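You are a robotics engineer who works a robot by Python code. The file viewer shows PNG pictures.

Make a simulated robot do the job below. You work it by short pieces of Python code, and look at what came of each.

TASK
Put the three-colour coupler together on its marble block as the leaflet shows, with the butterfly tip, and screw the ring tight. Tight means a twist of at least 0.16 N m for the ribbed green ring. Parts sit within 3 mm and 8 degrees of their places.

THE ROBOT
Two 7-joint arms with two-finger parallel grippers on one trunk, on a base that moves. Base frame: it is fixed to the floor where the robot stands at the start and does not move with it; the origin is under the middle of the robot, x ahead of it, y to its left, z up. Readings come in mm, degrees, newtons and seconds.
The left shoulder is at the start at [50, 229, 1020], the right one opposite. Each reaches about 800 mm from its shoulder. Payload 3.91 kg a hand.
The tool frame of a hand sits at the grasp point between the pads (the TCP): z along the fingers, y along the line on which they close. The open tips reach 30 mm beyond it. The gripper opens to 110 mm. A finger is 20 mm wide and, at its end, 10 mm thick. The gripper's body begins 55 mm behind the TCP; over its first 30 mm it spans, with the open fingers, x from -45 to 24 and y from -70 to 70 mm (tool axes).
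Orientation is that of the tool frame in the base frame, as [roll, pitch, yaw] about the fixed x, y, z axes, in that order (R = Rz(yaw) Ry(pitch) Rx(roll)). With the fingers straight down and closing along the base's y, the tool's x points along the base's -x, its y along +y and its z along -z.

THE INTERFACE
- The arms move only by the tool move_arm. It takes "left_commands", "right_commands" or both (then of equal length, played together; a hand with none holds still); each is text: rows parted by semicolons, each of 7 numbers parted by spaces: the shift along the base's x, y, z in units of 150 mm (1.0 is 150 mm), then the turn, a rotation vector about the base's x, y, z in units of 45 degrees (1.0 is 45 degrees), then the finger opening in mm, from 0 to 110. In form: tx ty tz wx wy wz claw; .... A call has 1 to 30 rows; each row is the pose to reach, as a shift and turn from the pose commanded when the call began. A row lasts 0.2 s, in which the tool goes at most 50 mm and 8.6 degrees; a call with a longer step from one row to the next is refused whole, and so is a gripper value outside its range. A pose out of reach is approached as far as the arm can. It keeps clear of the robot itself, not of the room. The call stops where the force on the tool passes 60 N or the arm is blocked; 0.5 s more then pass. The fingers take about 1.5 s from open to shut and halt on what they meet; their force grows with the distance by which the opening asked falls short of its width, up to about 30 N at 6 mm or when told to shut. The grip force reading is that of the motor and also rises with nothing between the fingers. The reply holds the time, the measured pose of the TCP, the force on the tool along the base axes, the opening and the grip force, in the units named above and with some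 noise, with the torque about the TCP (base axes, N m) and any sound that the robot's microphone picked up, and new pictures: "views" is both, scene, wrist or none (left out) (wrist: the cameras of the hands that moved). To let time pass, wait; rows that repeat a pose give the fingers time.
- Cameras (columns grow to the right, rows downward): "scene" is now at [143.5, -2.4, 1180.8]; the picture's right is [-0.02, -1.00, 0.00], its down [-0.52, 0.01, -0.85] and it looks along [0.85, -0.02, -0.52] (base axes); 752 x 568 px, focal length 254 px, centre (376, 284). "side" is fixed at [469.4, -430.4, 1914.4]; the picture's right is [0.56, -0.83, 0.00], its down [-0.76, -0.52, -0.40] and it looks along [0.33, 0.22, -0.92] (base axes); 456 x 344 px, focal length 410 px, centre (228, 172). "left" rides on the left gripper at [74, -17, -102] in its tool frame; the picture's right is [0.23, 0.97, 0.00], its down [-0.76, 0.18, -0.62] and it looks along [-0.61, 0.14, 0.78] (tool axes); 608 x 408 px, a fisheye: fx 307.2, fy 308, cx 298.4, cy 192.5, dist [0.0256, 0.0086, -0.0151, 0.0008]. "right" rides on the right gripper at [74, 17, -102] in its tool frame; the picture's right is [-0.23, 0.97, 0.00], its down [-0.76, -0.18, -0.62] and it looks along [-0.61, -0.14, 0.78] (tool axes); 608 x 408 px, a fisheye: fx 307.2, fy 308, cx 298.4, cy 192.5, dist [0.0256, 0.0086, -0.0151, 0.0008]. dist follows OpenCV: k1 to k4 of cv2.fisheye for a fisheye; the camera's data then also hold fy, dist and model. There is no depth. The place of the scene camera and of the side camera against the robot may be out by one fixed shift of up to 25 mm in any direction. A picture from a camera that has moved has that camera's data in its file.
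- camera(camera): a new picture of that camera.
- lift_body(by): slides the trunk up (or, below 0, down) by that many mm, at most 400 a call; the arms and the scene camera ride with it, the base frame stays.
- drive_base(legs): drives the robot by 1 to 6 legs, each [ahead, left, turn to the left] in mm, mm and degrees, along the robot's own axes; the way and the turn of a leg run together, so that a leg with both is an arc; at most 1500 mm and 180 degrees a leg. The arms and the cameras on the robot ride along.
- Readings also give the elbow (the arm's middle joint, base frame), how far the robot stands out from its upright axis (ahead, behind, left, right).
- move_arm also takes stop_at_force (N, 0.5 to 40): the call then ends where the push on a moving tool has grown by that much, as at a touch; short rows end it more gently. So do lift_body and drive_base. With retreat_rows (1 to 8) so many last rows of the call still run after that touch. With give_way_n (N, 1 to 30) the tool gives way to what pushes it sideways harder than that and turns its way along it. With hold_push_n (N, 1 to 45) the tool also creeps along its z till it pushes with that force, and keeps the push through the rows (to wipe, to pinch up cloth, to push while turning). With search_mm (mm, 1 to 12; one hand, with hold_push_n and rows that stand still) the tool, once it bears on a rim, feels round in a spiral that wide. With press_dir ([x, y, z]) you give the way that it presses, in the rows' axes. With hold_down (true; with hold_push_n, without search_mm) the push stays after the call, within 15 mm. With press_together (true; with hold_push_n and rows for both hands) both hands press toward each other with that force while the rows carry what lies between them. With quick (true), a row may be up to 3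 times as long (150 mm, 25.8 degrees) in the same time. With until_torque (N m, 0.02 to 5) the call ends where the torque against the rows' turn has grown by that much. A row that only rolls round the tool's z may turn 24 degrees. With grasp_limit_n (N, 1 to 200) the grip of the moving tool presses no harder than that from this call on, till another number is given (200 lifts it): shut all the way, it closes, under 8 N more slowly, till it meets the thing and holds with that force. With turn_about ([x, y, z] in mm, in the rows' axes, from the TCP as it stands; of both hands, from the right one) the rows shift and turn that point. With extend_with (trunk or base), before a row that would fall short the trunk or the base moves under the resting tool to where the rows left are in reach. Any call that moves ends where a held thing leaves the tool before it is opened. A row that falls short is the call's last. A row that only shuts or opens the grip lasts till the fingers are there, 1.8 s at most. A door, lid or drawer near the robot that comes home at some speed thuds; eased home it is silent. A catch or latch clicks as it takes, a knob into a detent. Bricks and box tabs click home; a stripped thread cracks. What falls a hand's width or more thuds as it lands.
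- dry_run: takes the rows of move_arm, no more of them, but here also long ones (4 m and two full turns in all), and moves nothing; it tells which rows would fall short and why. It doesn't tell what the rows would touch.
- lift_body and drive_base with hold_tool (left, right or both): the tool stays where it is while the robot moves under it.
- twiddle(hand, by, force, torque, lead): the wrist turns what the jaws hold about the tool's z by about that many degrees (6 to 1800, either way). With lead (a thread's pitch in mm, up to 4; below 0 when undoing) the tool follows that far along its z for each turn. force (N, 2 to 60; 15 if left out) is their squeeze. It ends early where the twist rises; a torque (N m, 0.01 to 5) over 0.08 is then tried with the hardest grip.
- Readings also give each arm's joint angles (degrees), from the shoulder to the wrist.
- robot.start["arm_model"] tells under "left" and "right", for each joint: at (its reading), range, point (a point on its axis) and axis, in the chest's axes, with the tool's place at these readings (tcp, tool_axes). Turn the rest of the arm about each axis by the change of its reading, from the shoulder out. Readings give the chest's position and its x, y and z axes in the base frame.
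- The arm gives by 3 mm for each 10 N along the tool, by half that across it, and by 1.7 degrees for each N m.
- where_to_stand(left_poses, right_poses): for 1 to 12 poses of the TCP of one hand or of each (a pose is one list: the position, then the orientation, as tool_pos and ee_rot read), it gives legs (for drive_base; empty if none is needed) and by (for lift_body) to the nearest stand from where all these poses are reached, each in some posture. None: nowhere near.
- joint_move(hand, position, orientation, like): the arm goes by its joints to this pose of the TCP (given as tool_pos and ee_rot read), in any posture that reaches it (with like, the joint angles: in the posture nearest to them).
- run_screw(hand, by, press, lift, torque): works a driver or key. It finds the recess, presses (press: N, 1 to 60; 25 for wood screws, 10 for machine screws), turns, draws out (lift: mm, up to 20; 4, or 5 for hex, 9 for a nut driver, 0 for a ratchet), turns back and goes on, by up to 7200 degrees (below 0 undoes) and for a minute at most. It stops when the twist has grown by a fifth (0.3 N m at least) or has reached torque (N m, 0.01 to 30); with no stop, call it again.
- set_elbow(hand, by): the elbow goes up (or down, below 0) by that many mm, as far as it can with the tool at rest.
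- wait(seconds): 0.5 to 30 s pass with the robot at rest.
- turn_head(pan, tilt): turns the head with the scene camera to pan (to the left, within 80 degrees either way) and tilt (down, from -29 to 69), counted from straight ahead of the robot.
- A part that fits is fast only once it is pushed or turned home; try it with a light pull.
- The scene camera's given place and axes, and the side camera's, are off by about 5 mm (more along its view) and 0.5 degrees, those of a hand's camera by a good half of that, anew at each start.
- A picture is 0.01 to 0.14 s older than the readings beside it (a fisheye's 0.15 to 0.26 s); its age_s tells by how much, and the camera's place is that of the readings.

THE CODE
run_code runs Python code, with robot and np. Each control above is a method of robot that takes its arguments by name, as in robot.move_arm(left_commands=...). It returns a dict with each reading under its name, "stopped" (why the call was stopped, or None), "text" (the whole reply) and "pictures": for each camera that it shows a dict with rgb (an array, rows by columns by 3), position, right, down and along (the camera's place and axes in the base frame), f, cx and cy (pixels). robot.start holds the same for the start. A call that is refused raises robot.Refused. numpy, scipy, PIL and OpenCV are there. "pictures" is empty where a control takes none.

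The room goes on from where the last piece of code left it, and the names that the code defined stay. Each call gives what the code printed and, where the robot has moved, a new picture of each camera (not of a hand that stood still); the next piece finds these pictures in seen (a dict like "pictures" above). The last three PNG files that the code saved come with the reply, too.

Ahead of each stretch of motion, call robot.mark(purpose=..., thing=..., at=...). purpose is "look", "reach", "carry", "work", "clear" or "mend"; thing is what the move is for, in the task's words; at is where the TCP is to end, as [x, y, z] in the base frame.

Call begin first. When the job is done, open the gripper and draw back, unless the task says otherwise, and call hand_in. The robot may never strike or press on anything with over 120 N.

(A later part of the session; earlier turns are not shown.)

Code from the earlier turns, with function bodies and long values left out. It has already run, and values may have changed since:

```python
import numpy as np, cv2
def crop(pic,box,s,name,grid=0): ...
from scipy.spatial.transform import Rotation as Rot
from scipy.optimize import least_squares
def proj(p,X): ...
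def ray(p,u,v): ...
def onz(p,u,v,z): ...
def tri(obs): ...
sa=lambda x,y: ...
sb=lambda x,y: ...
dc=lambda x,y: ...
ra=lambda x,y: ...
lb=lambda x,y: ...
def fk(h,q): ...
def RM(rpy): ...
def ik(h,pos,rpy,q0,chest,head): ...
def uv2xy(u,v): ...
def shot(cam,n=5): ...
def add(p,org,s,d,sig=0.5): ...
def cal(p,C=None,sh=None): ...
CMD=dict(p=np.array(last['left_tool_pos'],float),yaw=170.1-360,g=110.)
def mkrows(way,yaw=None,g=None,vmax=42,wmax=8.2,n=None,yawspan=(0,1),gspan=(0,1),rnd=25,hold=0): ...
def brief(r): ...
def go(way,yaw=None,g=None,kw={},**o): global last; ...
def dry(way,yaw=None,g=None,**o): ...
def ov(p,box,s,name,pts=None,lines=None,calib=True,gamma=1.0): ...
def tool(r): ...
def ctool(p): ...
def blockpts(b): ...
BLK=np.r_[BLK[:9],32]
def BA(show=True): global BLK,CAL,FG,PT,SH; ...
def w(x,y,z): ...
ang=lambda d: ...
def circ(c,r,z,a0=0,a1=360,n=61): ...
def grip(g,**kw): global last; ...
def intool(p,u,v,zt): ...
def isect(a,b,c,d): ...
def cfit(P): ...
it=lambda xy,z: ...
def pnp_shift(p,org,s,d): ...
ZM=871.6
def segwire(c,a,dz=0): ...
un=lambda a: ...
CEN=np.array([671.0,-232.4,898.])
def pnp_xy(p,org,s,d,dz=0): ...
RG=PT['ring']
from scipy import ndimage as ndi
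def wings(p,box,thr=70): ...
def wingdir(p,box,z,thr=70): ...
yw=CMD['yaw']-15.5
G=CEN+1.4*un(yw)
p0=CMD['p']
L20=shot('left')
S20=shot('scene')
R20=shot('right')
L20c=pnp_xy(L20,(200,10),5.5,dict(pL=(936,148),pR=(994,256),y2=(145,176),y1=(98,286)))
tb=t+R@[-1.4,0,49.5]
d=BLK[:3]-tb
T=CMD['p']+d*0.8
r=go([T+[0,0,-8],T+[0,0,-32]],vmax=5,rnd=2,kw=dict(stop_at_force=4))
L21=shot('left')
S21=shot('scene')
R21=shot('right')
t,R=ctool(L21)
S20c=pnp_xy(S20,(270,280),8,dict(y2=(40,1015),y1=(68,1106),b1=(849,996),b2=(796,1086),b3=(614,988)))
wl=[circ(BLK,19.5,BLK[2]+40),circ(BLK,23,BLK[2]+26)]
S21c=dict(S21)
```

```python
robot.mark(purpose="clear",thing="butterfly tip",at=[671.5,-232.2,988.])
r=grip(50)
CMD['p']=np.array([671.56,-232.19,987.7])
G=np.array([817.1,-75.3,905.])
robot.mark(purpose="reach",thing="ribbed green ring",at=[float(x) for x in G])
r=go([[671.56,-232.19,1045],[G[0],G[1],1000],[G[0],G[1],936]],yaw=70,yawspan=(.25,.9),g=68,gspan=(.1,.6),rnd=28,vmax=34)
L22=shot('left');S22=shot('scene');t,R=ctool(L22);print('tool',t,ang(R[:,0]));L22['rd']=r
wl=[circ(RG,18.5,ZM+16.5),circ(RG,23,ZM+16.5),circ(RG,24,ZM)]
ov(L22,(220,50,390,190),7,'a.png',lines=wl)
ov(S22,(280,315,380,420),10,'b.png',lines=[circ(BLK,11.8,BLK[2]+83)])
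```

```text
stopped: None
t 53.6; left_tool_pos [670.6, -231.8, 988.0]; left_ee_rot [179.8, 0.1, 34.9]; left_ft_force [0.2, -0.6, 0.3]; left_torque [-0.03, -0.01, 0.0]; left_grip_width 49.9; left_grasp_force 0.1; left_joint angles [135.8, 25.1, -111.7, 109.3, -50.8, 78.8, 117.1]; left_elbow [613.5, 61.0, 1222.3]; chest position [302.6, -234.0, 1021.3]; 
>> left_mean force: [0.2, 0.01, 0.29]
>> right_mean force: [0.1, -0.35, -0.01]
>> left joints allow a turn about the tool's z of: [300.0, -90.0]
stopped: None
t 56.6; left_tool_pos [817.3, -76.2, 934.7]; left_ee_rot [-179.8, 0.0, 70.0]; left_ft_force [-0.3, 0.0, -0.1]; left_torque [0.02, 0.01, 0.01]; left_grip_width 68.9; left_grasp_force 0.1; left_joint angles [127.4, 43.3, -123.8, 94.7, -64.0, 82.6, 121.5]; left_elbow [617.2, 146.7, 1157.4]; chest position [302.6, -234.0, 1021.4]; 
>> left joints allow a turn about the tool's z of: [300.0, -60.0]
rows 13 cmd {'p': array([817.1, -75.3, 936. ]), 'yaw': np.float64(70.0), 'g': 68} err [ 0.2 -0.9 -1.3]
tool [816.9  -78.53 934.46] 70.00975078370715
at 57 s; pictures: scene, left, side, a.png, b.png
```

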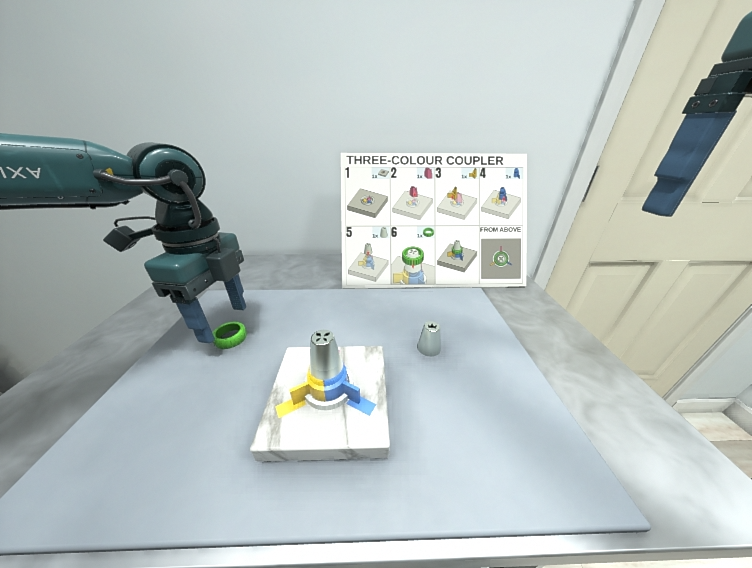

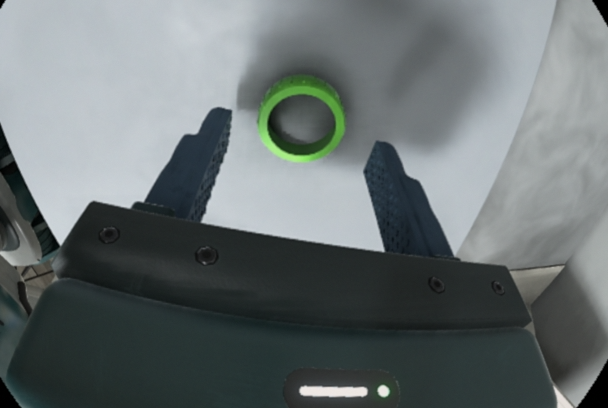

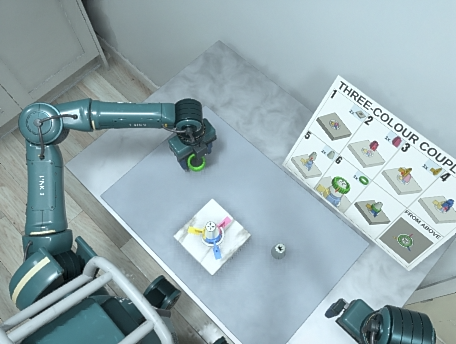

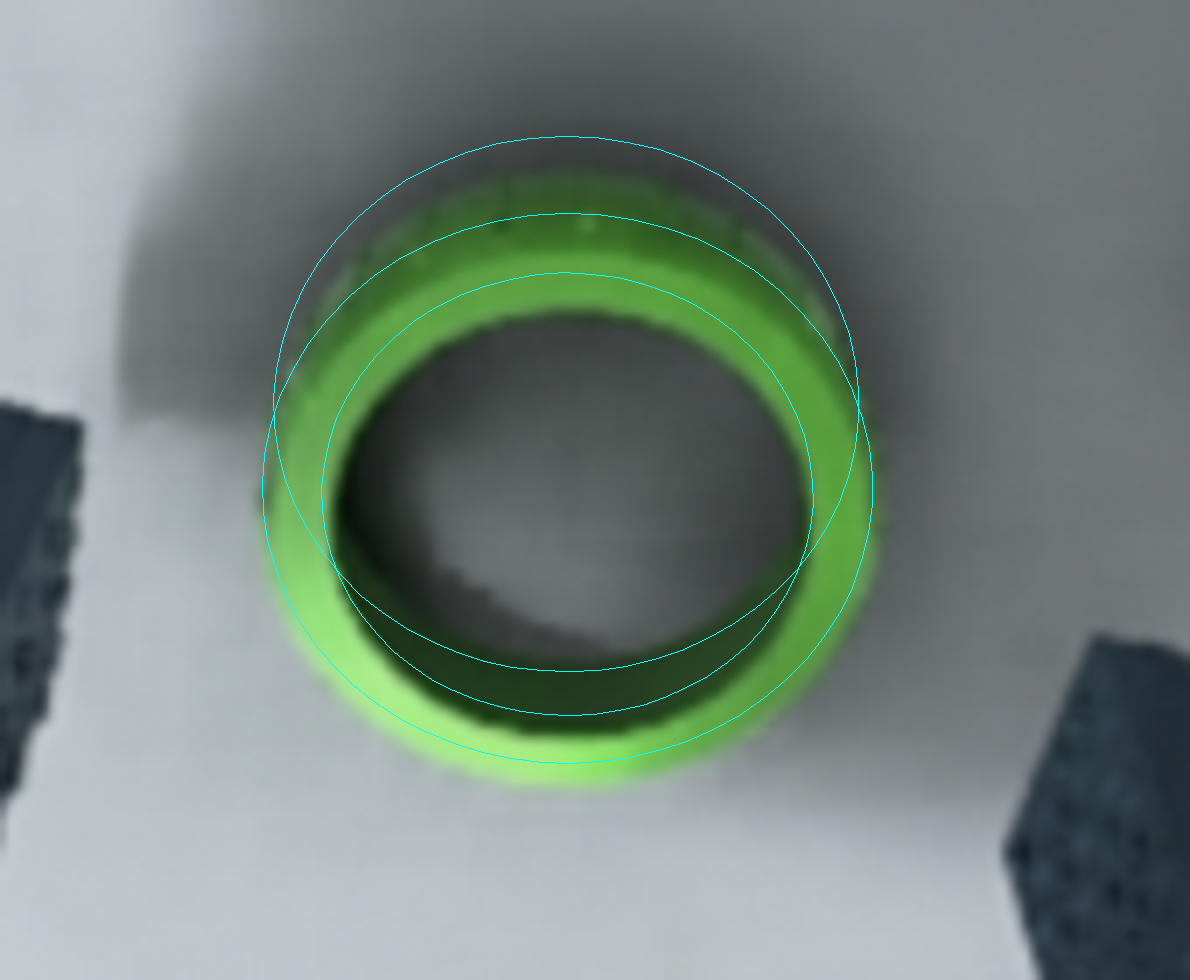

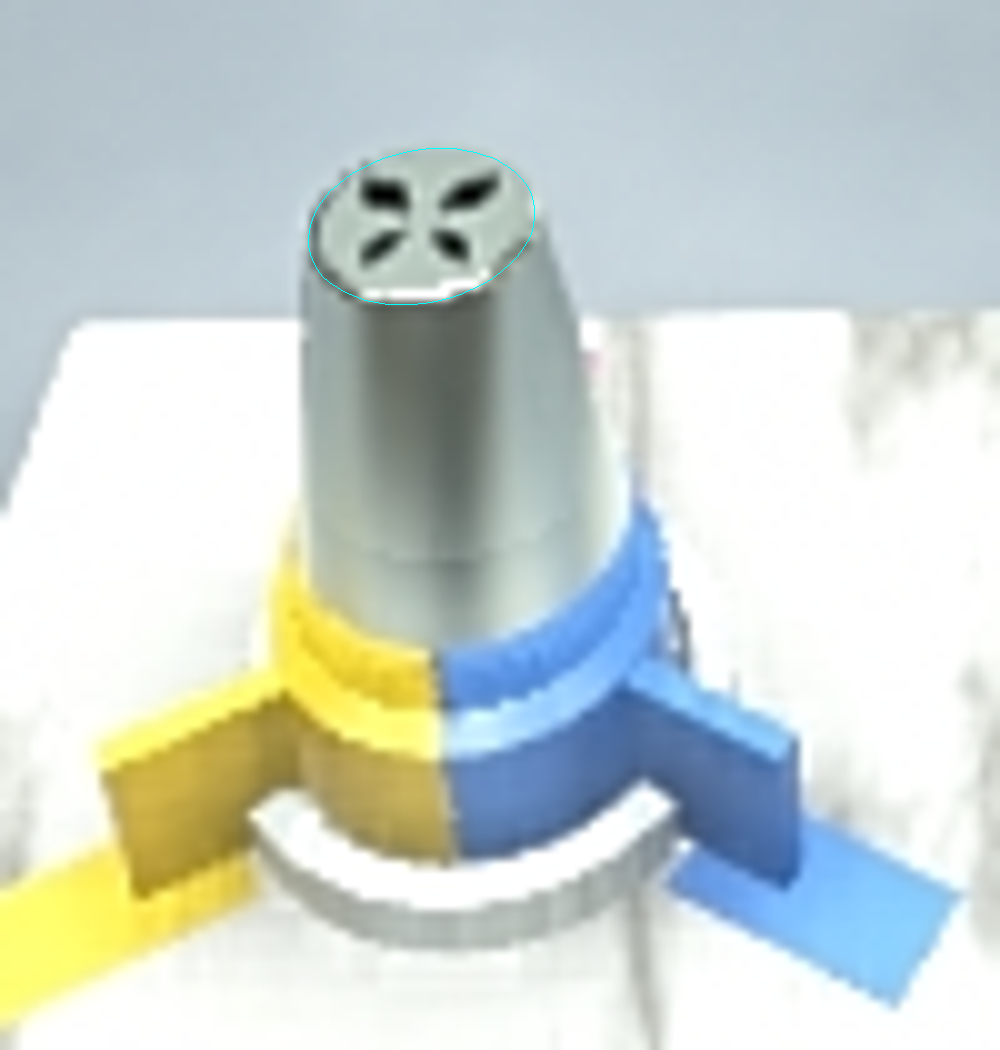

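```python
def ringfit(p,zt,c0=(0,0),r0=18,sign=1,span=3,angs=None):
    t,R=ctool(p);q=cal(p);im=p['rgb'].astype(float);g=im[...,1]-im[...,2];c=np.array(c0,float)
    for it_ in range(2):
        P=[]
        for a in (np.arange(0,360,10) if angs is None else angs):
            rr=np.linspace(r0-span,r0+span,61);X=np.c_[c[0]+rr*np.cos(np.radians(a)),c[1]+rr*np.sin(np.radians(a)),np.full(61,zt)]
            uv=proj(q,t+X@R.T);v=ndi.map_coordinates(g,[uv[:,1]-.5,uv[:,0]-.5],order=3);dv=sign*np.gradient(v);P.append(X[np.argmax(dv)])
        P=np.array(P);s=least_squares(lambda x:np.hypot(P[:,0]-x[0],P[:,1]-x[1])-x[2],[*c,r0],loss='soft_l1',f_scale=.2);c=s.x[:2]
    return s.x,np.std(s.fun)
c,sd=ringfit(L22,47);print(c,sd,'outer',ringfit(L22,47,c[:2],23,-1,2,np.arange(110,251,10)))
t,R=ctool(L22);d=R@[c[0],c[1],0];d[2]=0;G=CMD['p']+d+[0,0,-30.3]
assert np.linalg.norm(d)<4
robot.mark(purpose="reach",thing="ribbed green ring",at=[float(x) for x in G])
r=go([G],g=60,n=4)
L23=shot('left');S23=shot('scene');t,R=ctool(L23);print('tool',t,ang(R[:,0]))
print(ringfit(L23,16.7))
ov(L23,(210,70,400,220),6.5,'a.png')
ov(S23,(185,295,275,365),12,'b.png')
```

```text
[ 0.1   0.01 18.24] 0.10353783935792818 outer (array([ 0.72, -0.32, 23.36]), np.float64(0.09480995122014474))
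stopped: None
t 57.8; left_tool_pos [816.6, -75.9, 905.4]; left_ee_rot [-179.9, 0.0, 70.0]; left_ft_force [0.5, 0.0, 0.2]; left_torque [0.01, -0.04, 0.0]; left_grip_width 60.1; left_grasp_force 0.1; left_joint angles [124.7, 44.0, -124.9, 96.5, -66.5, 79.1, 122.4]; left_elbow [620.9, 150.3, 1143.7]; chest position [302.7, -234.0, 1021.4]; 
>> left joints allow a turn about the tool's z of: [300.0, -50.0]
rows 4 cmd {'p': array([817.15, -75.21, 905.7 ]), 'yaw': np.float64(70.0), 'g': 60} err [-0.55 -0.69 -0.3 ]
tool [815.25 -74.62 904.57] 69.96910409850418
(array([ 0.75,  0.51, 18.2 ]), np.float64(0.11879071314635553))
at 58 s; pictures: scene, left, side, a.png, b.png
```

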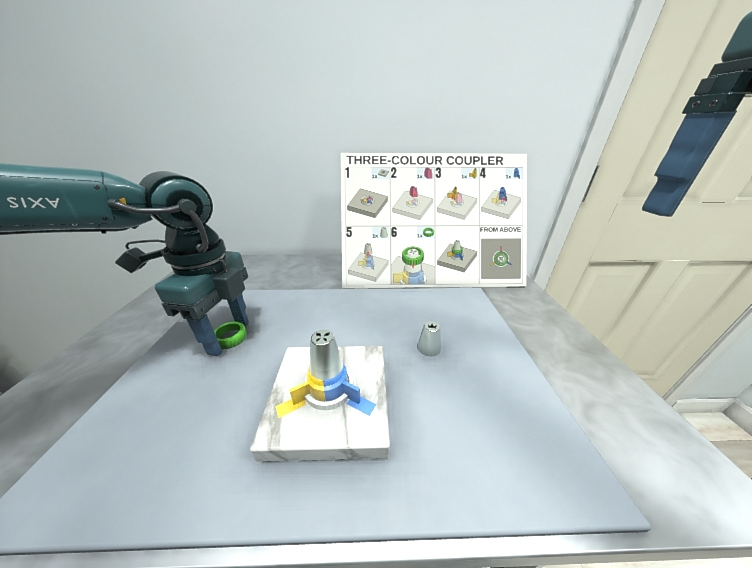

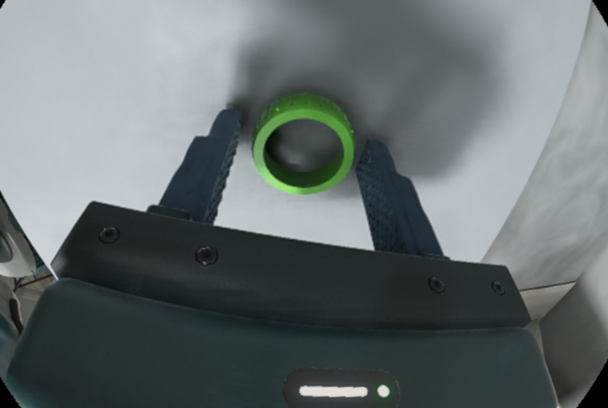

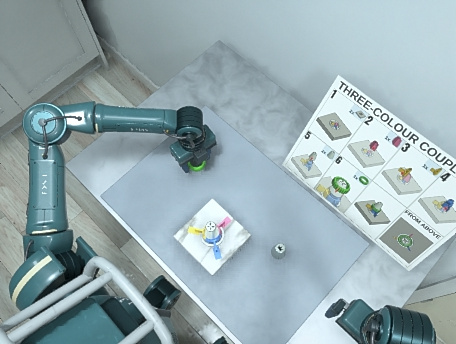

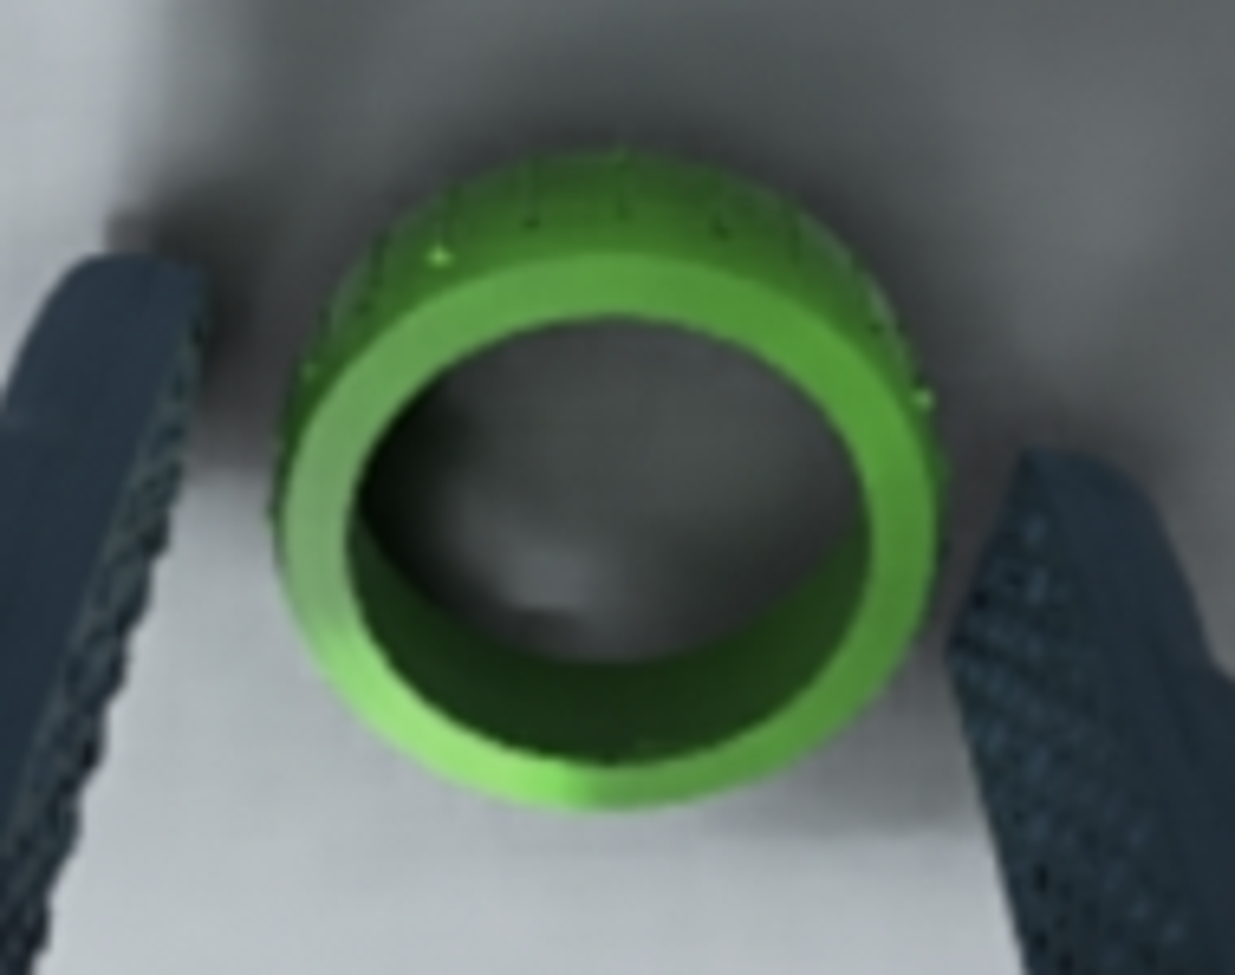

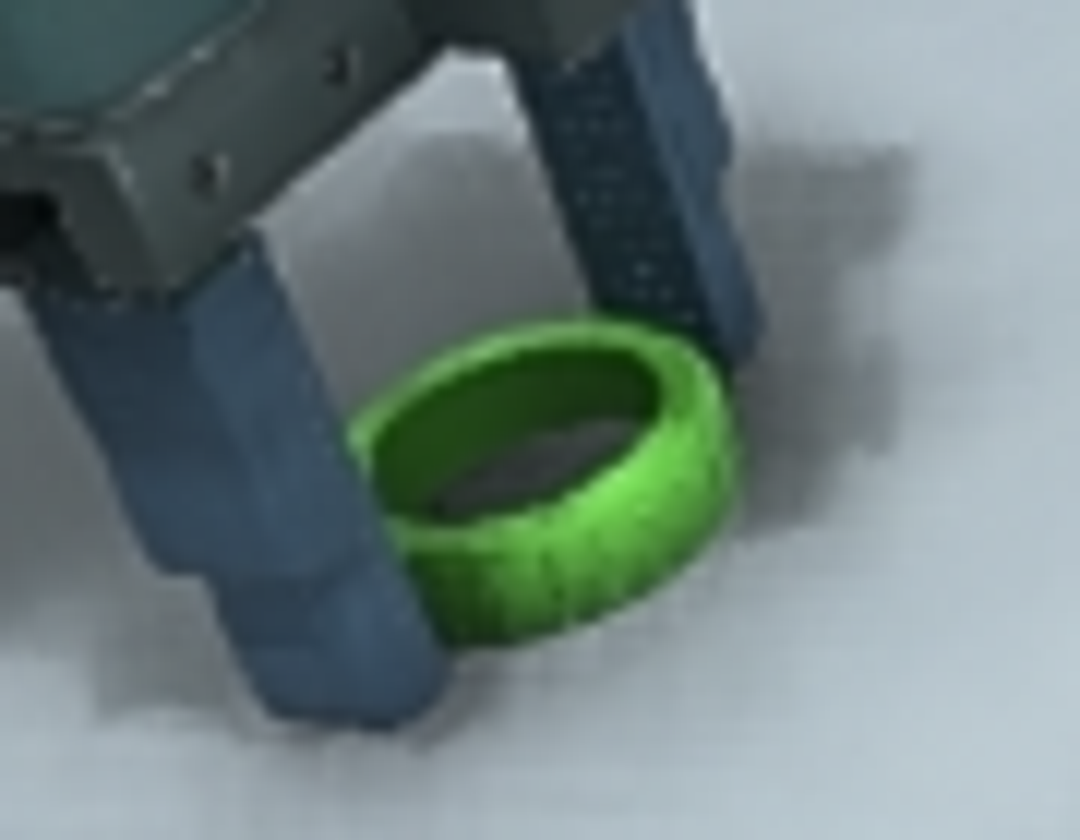

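```python
r=grip(0,grasp_limit_n=200)
L24=shot('left');c,sd=ringfit(L24,17.2);print(c,sd)
assert r['left_grasp_force']>10 and np.hypot(*c[:2])<2
p0=CMD['p'];G=np.array([670.6,-232.6,0])-c[0]*un(70)
robot.mark(purpose="carry",thing="ribbed green ring",at=[float(G[0]),float(G[1]),968.])
r=go([[p0[0],p0[1],985],[G[0]+14,G[1]+15,1048],[G[0],G[1],1024]],rnd=35,vmax=30)
L25=shot('left');S25=shot('scene');t,R=ctool(L25);print('tool',t,ang(R[:,0]));L25['rd']=r
print(ringfit(L25,17.2))
ov(L25,(190,0,420,220),5,'a.png',pts=list(blockpts(BLK).values()))
ov(S25,(265,270,385,420),7.5,'b.png')
```

```text
stopped: None
t 58.7; left_tool_pos [816.6, -75.9, 905.5]; left_ee_rot [-179.9, 0.0, 70.0]; left_ft_force [-0.8, 1.1, -0.4]; left_torque [-0.01, -0.02, -0.05]; left_grip_width 46.7; left_grasp_force 29.8; left_joint angles [124.7, 44.0, -124.9, 96.5, -66.5, 79.1, 122.4]; left_elbow [620.9, 150.3, 1143.7]; chest position [302.6, -234.0, 1021.4]; 
>> left_mean force: [0.01, 0.07, -0.17]
>> right_mean force: [-0.21, -0.05, -0.04]
>> left joints allow a turn about the tool's z of: [300.0, -50.0]
[-1.29  0.07 18.52] 0.134798990198229
stopped: None
t 62.0; left_tool_pos [671.4, -231.2, 1022.2]; left_ee_rot [-179.9, 0.0, 69.8]; left_ft_force [-0.2, 0.7, -0.1]; left_torque [0.03, -0.02, -0.01]; left_grip_width 46.7; left_grasp_force 29.7; left_joint angles [139.6, 24.5, -111.2, 105.4, -46.3, 82.9, 149.1]; left_elbow [600.2, 60.5, 1238.6]; chest position [302.6, -234.0, 1021.5]; 
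>> left joints allow a turn about the tool's z of: [340.0, -50.0]
rows 14 cmd {'p': array([ 671.04, -231.39, 1024.  ]), 'yaw': np.float64(70.0), 'g': 0} err [ 0.36  0.19 -1.8 ]
tool [ 670.62 -233.97 1022.6 ] 69.87904129693456
(array([-1.22,  0.  , 18.71]), np.float64(0.7408628093677049))
at 62 s; pictures: scene, left, side, a.png, b.png
```

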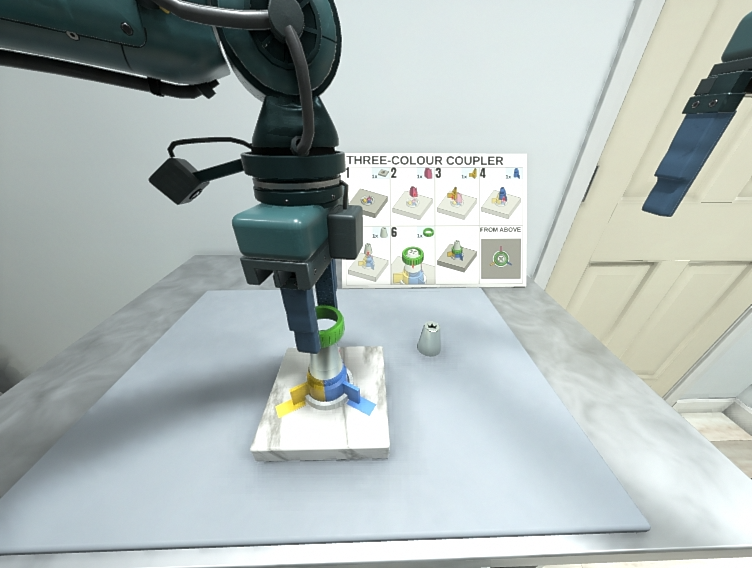

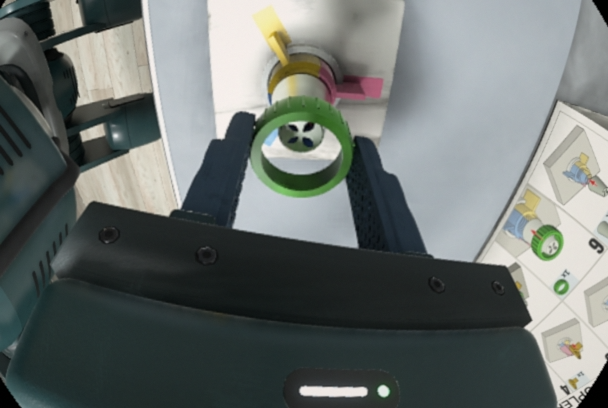

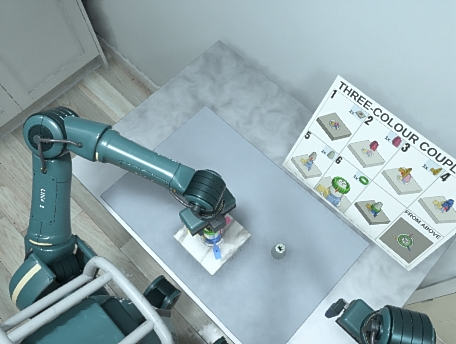

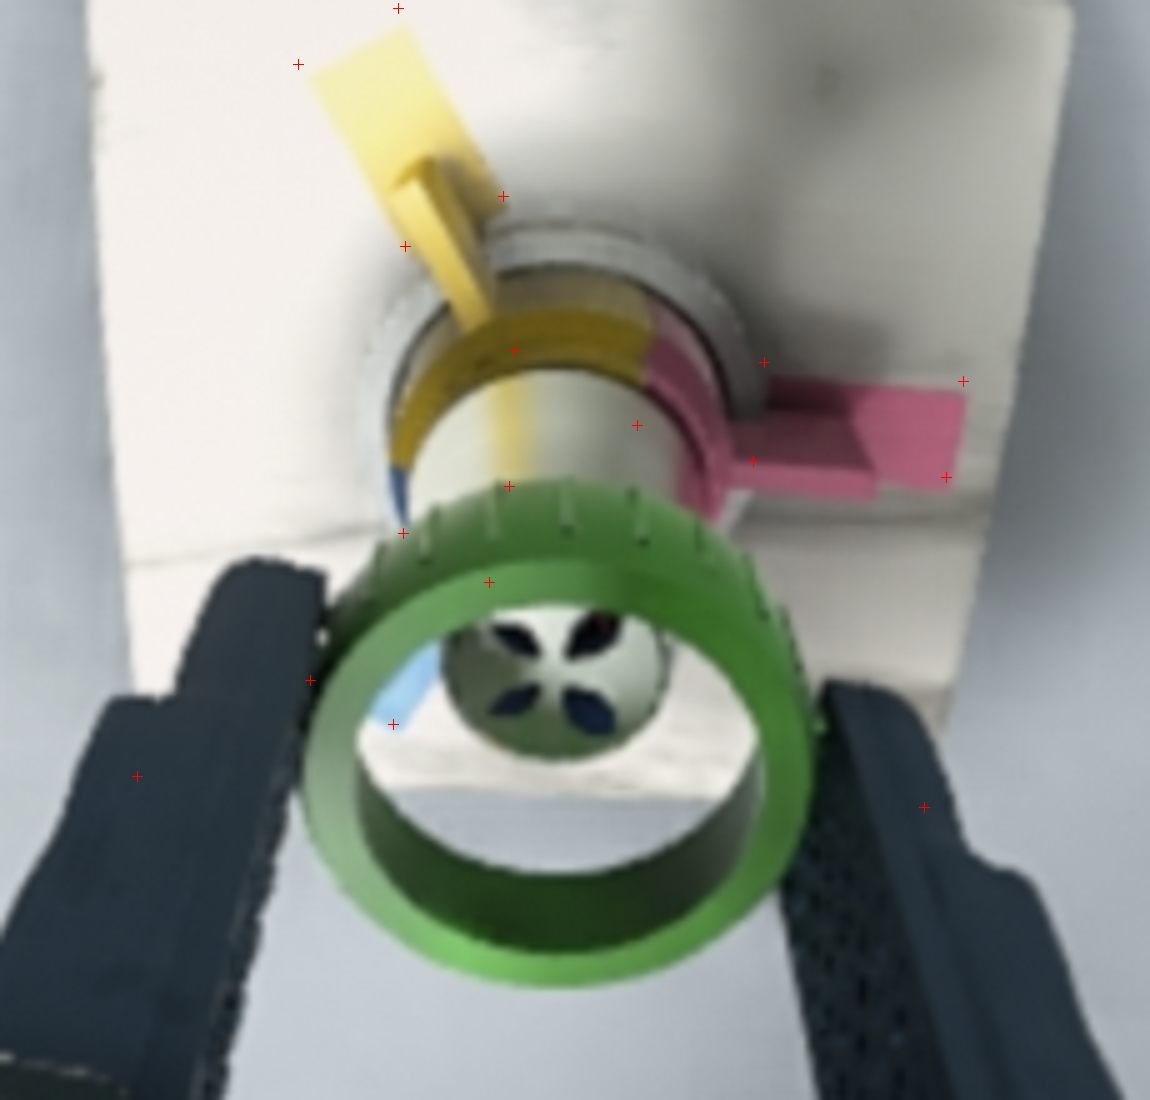

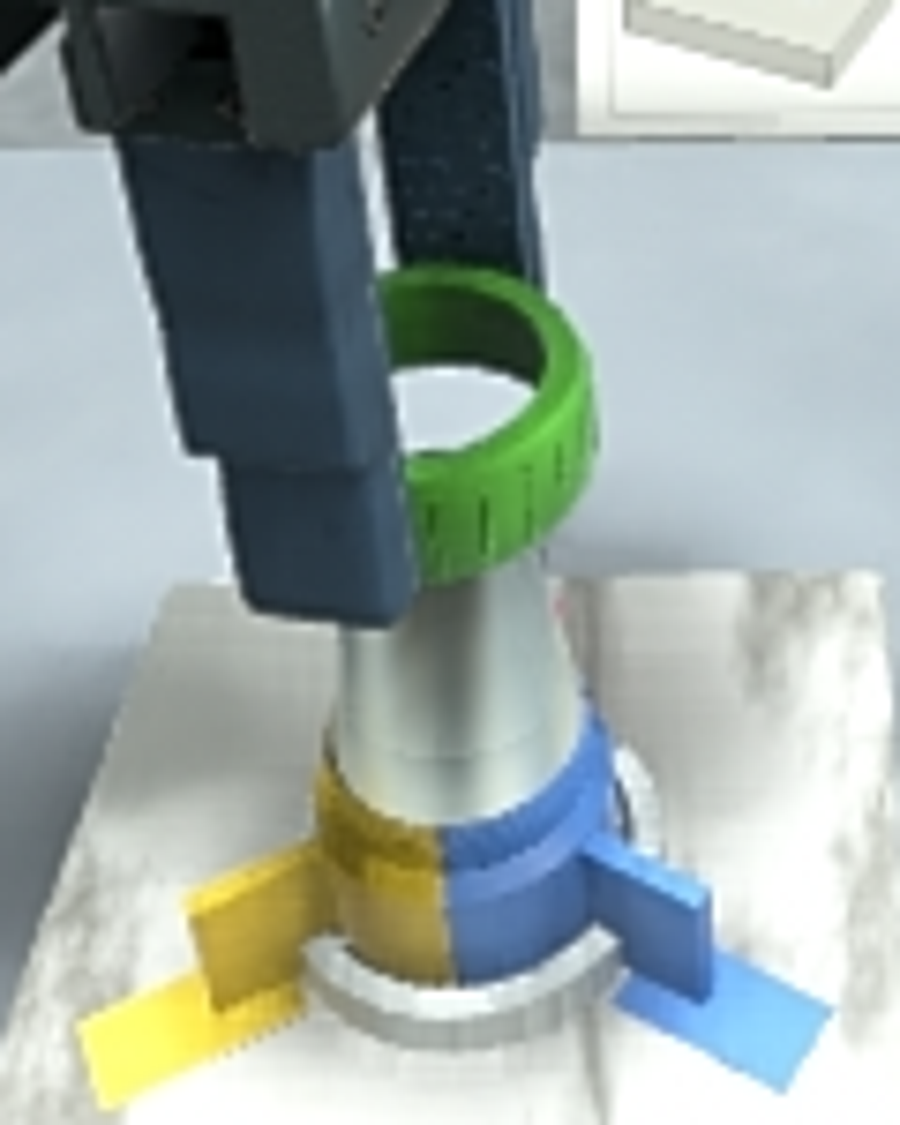

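```python
def circ3(x,r,dz,n=181):
    a=np.radians(np.linspace(0,360,n));P=np.c_[r*np.cos(a),r*np.sin(a),np.full(n,dz)];return P@Rot.from_rotvec(np.radians([x[3],x[4],0])).as_matrix().T+x[:3]
def dist2(uv,p):
    a=uv[:-1];b=uv[1:];s=np.clip(((p-a)*(b-a)).sum(1)/((b-a)**2).sum(1),0,1);d=p-(a+s[:,None]*(b-a));i=np.argmin((d**2).sum(1));e=(b-a)[i];return (d[i,0]*e[1]-d[i,1]*e[0])/np.linalg.norm(e)
def rres(p,t,R,x,geo,org,s,E):
    q=cal(p);out=[]
    for k,(r_,dz) in dict(ti=(geo[0],0),bo=(geo[1],geo[3]),bi=(geo[2],geo[3]),to=(geo[4],0.5)).items():
        uv=proj(q,t+circ3(x,r_,dz)@R.T)
        out+=[dist2(uv,np.array(org)+np.array(e)/s) for e in E.get(k,[])]
    return out
E23=dict(ti=[(610,317),(610,765),(346,535),(874,540)],to=[(610,251),(610,812),(284,520),(937,520)],bo=[(610,151)],bi=[(605,660)])
E25=dict(ti=[(555,603),(558,955),(354,775),(765,775)],to=[(555,557),(558,989),(303,760),(813,770)],bo=[(560,478)],bi=[(555,873)])
ES=dict(ti=[(435,281),(545,365),(470,450)],to=[(435,263)],bo=[(430,587),(545,547)],bi=[(445,366)])
t,R=ctool(L23);s=least_squares(lambda y:rres(L23,t,R,np.r_[y[:2],17.2,0,0],np.r_[y[2:5],16.5,y[5]],(210,70),6.5,E23),[0,0,18,24,20,23]);print(s.x,s.fun.round(1));geo=np.r_[s.x[2:5],16.5,s.x[5]]
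L25c=pnp_xy(L25,(190,0),5,dict(pL=(968,393),pR=(951,490),y2=(407,23),y1=(307,77),y3=(510,209),b1=(399,734)))
S25c=pnp_xy(S25,(265,270),7.5,dict(y2=(77,1027),y1=(103,1113),b1=(834,1010),b2=(785,1094),b3=(613,1001)))
t,R=ctool(L25c);print('tool',t,Rot.from_matrix(R).as_euler('xyz',degrees=True))
s=least_squares(lambda x:rres(L25c,t,R,x,geo,(190,0),5,E25),[0,0,17,0,0]);print(s.x,s.fun.round(1))
s=least_squares(lambda x:rres(L25c,t,R,x,geo,(190,0),5,E25)+rres(S25c,t,R,x,geo,(265,270),7.5,ES)+[x[3]],[0,0,17,0,0]);print(s.x,s.fun.round(1));RX=s.x
print('axis in tool at ledge',R.T@(BLK[:3]+[0,0,39.5]-t),'tip top',intool(L25,190+555/5,668/5,t[2]-981))
wl=[t+circ3(RX,*a)@R.T for a in((geo[0],0),(geo[1],16.5),(geo[2],16.5))]+[circ(BLK,19,BLK[2]+39.5),circ(BLK,11.5,981)]
ov(L25c,(230,40,380,210),7,'a.png',lines=wl);ov(S25c,(285,290,365,400),10,'b.png',lines=wl)
ov(L25,(490,180,580,280),10,'c.png')
```

```text
[ 0.31  0.67 18.33 23.69 20.07 22.85] [ 0.1 -0.3  0.1  0.  -0.   0.  -0.1  0.3 -0.1  0. ]
shift [-0.75  2.06  0.12] res [-0.   0.1 -0.  -0.1 -0.1 -0.2 -0.2  0.1  0.2  0.   0.2  0.1  0.1]
shift [-0.38 -0.24 -0.15] res [ 0.2 -0.3  0.2 -0.1  0.2 -0.2 -0.1  0.3 -0.4  0.3 -0.1]
tool [ 669.87 -231.9  1022.72] [-179.96   -0.14   69.88]
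[-0.13 -0.23 15.16  0.46 -0.63] [ 0.7 -0.2 -0.   0.3 -0.2  0.1 -0.6 -0.   0.3  0. ]
[-0.78 -0.14 16.3  -0.72 -0.62] [ 0.8  0.1  0.3  0.7  0.3  0.1 -0.4  0.3  0.7  0.5  0.6  0.2  0.7  0.2  1.3  0.2  0.8 -0.7]
axis in tool at ledge [-0.73  1.18 85.28] tip top [-1.51 -0.08 41.72]
at 62 s; pictures: a.png, b.png, c.png
```

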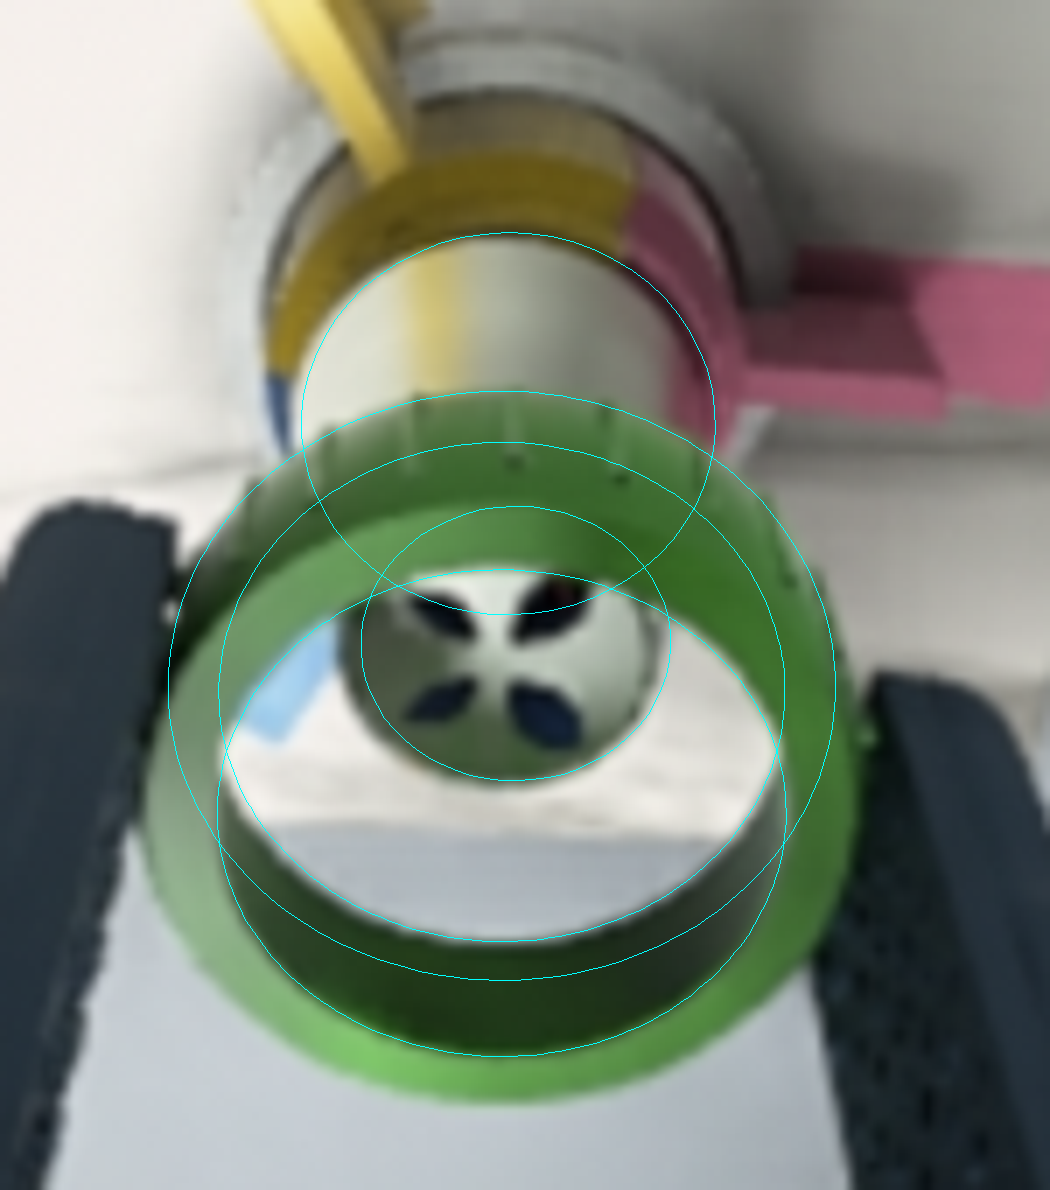

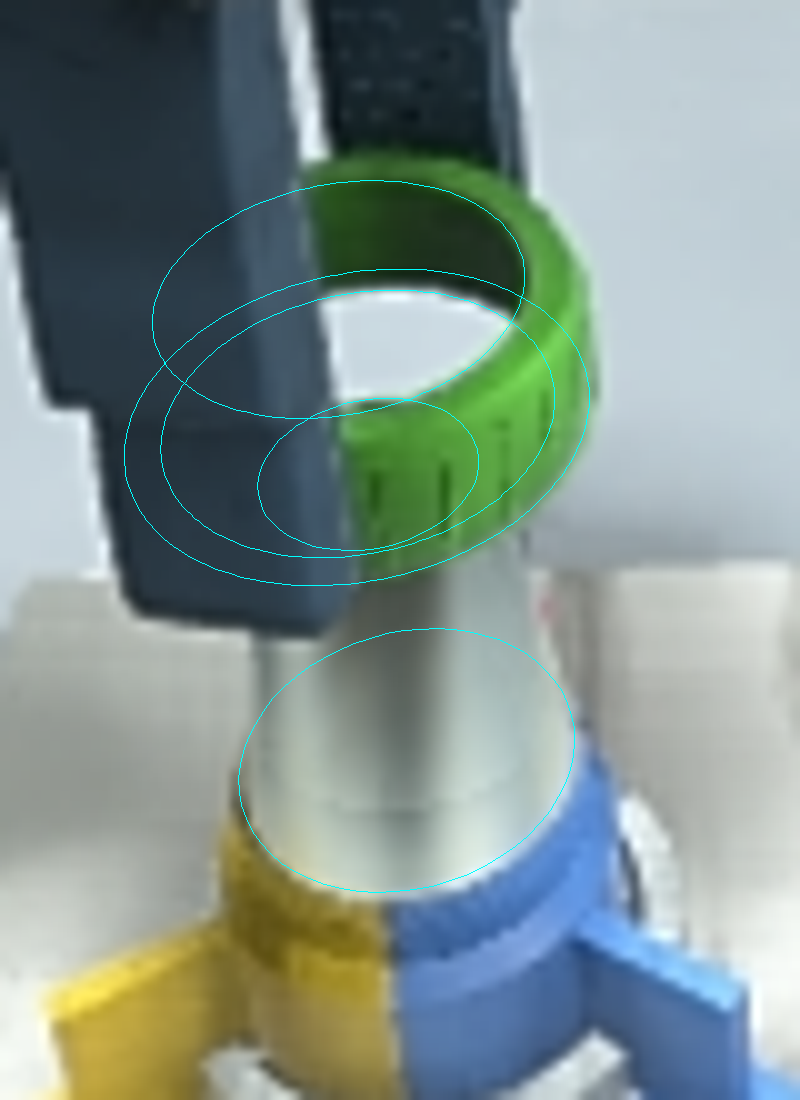

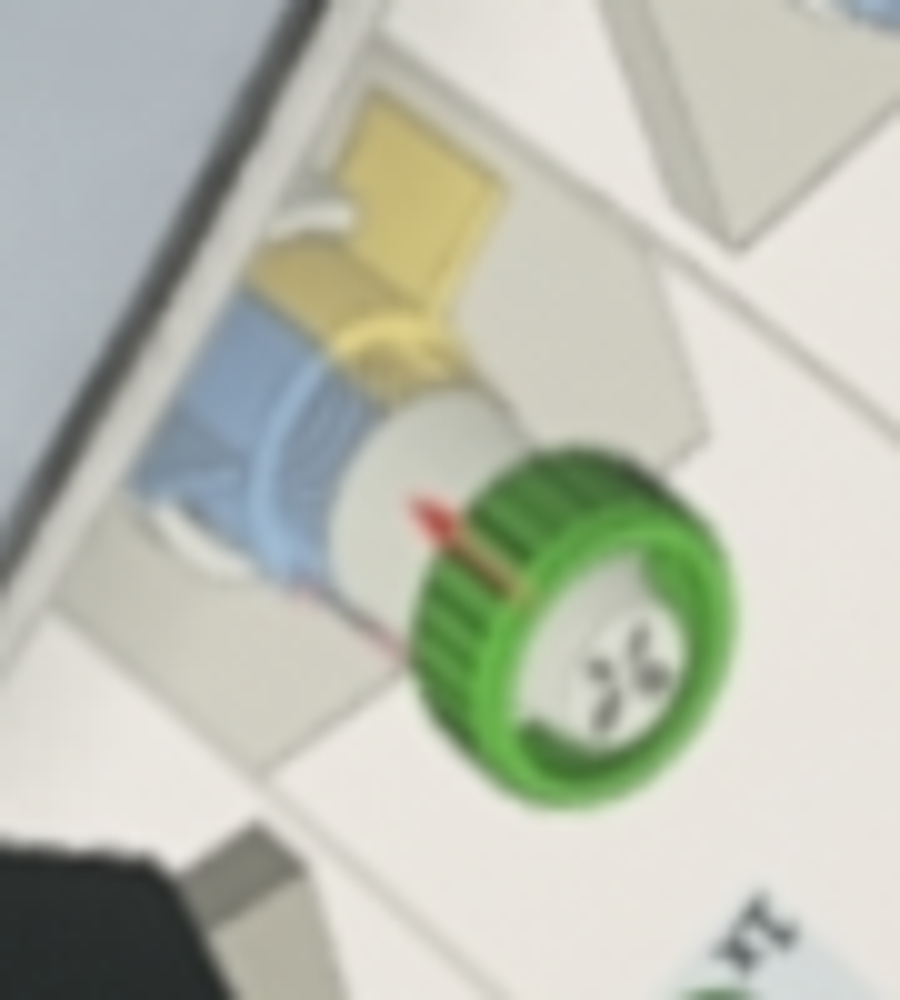

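```python
T=CMD['p']+[0.8,-0.35,0]
robot.mark(purpose="carry",thing="ribbed green ring",at=[float(T[0]),float(T[1]),967.])
r=go([T+[0,0,-10],T+[0,0,-63]],vmax=5,rnd=3,kw=dict(stop_at_force=4))
L26=shot('left');S26=shot('scene');R26=shot('right');t,R=ctool(L26);print('tool',t,ang(R[:,0]));L26['rd']=r
print(ringfit(L26,16))
ov(L26,(190,0,420,220),5,'a.png',pts=list(blockpts(BLK).values()),lines=[t+circ3(RX,geo[0],0)@R.T])
ov(S26,(265,300,385,425),8,'b.png')
ov(R26,(530,0,608,80),12,'c.png')
```

```text
stopped: stopped in row 15 (left hand): the force on the tool changed by as much as was asked; the commanded pose now lies on the row's line, as far along as the tool got
t 65.6; left_tool_pos [671.4, -231.3, 966.2]; left_ee_rot [-179.9, -0.1, 69.8]; left_ft_force [0.2, 0.9, 0.1]; left_torque [0.0, 0.02, -0.01]; left_grip_width 46.7; left_grasp_force 29.8; left_joint angles [135.5, 24.5, -114.6, 111.1, -51.8, 75.3, 152.1]; left_elbow [617.5, 58.0, 1223.4]; chest position [302.5, -234.0, 1021.5]; 
>> left joints allow a turn about the tool's z of: [340.0, -50.0]
>> stopped in row 15 (left hand): the force on the tool changed by as much as was asked; the commanded pose now lies on the row's line, as far along as the tool got
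rows 17 cmd {'p': array([ 671.84, -231.74,  961.  ]), 'yaw': np.float64(70.0), 'g': 0} err [-0.44  0.44  5.2 ]
tool [ 670.29 -231.13  966.87] 69.96750316990376
(array([-0.21,  0.77, 17.61]), np.float64(1.476934467007209))
at 66 s; pictures: scene, left, side, a.png, b.png, c.png
```

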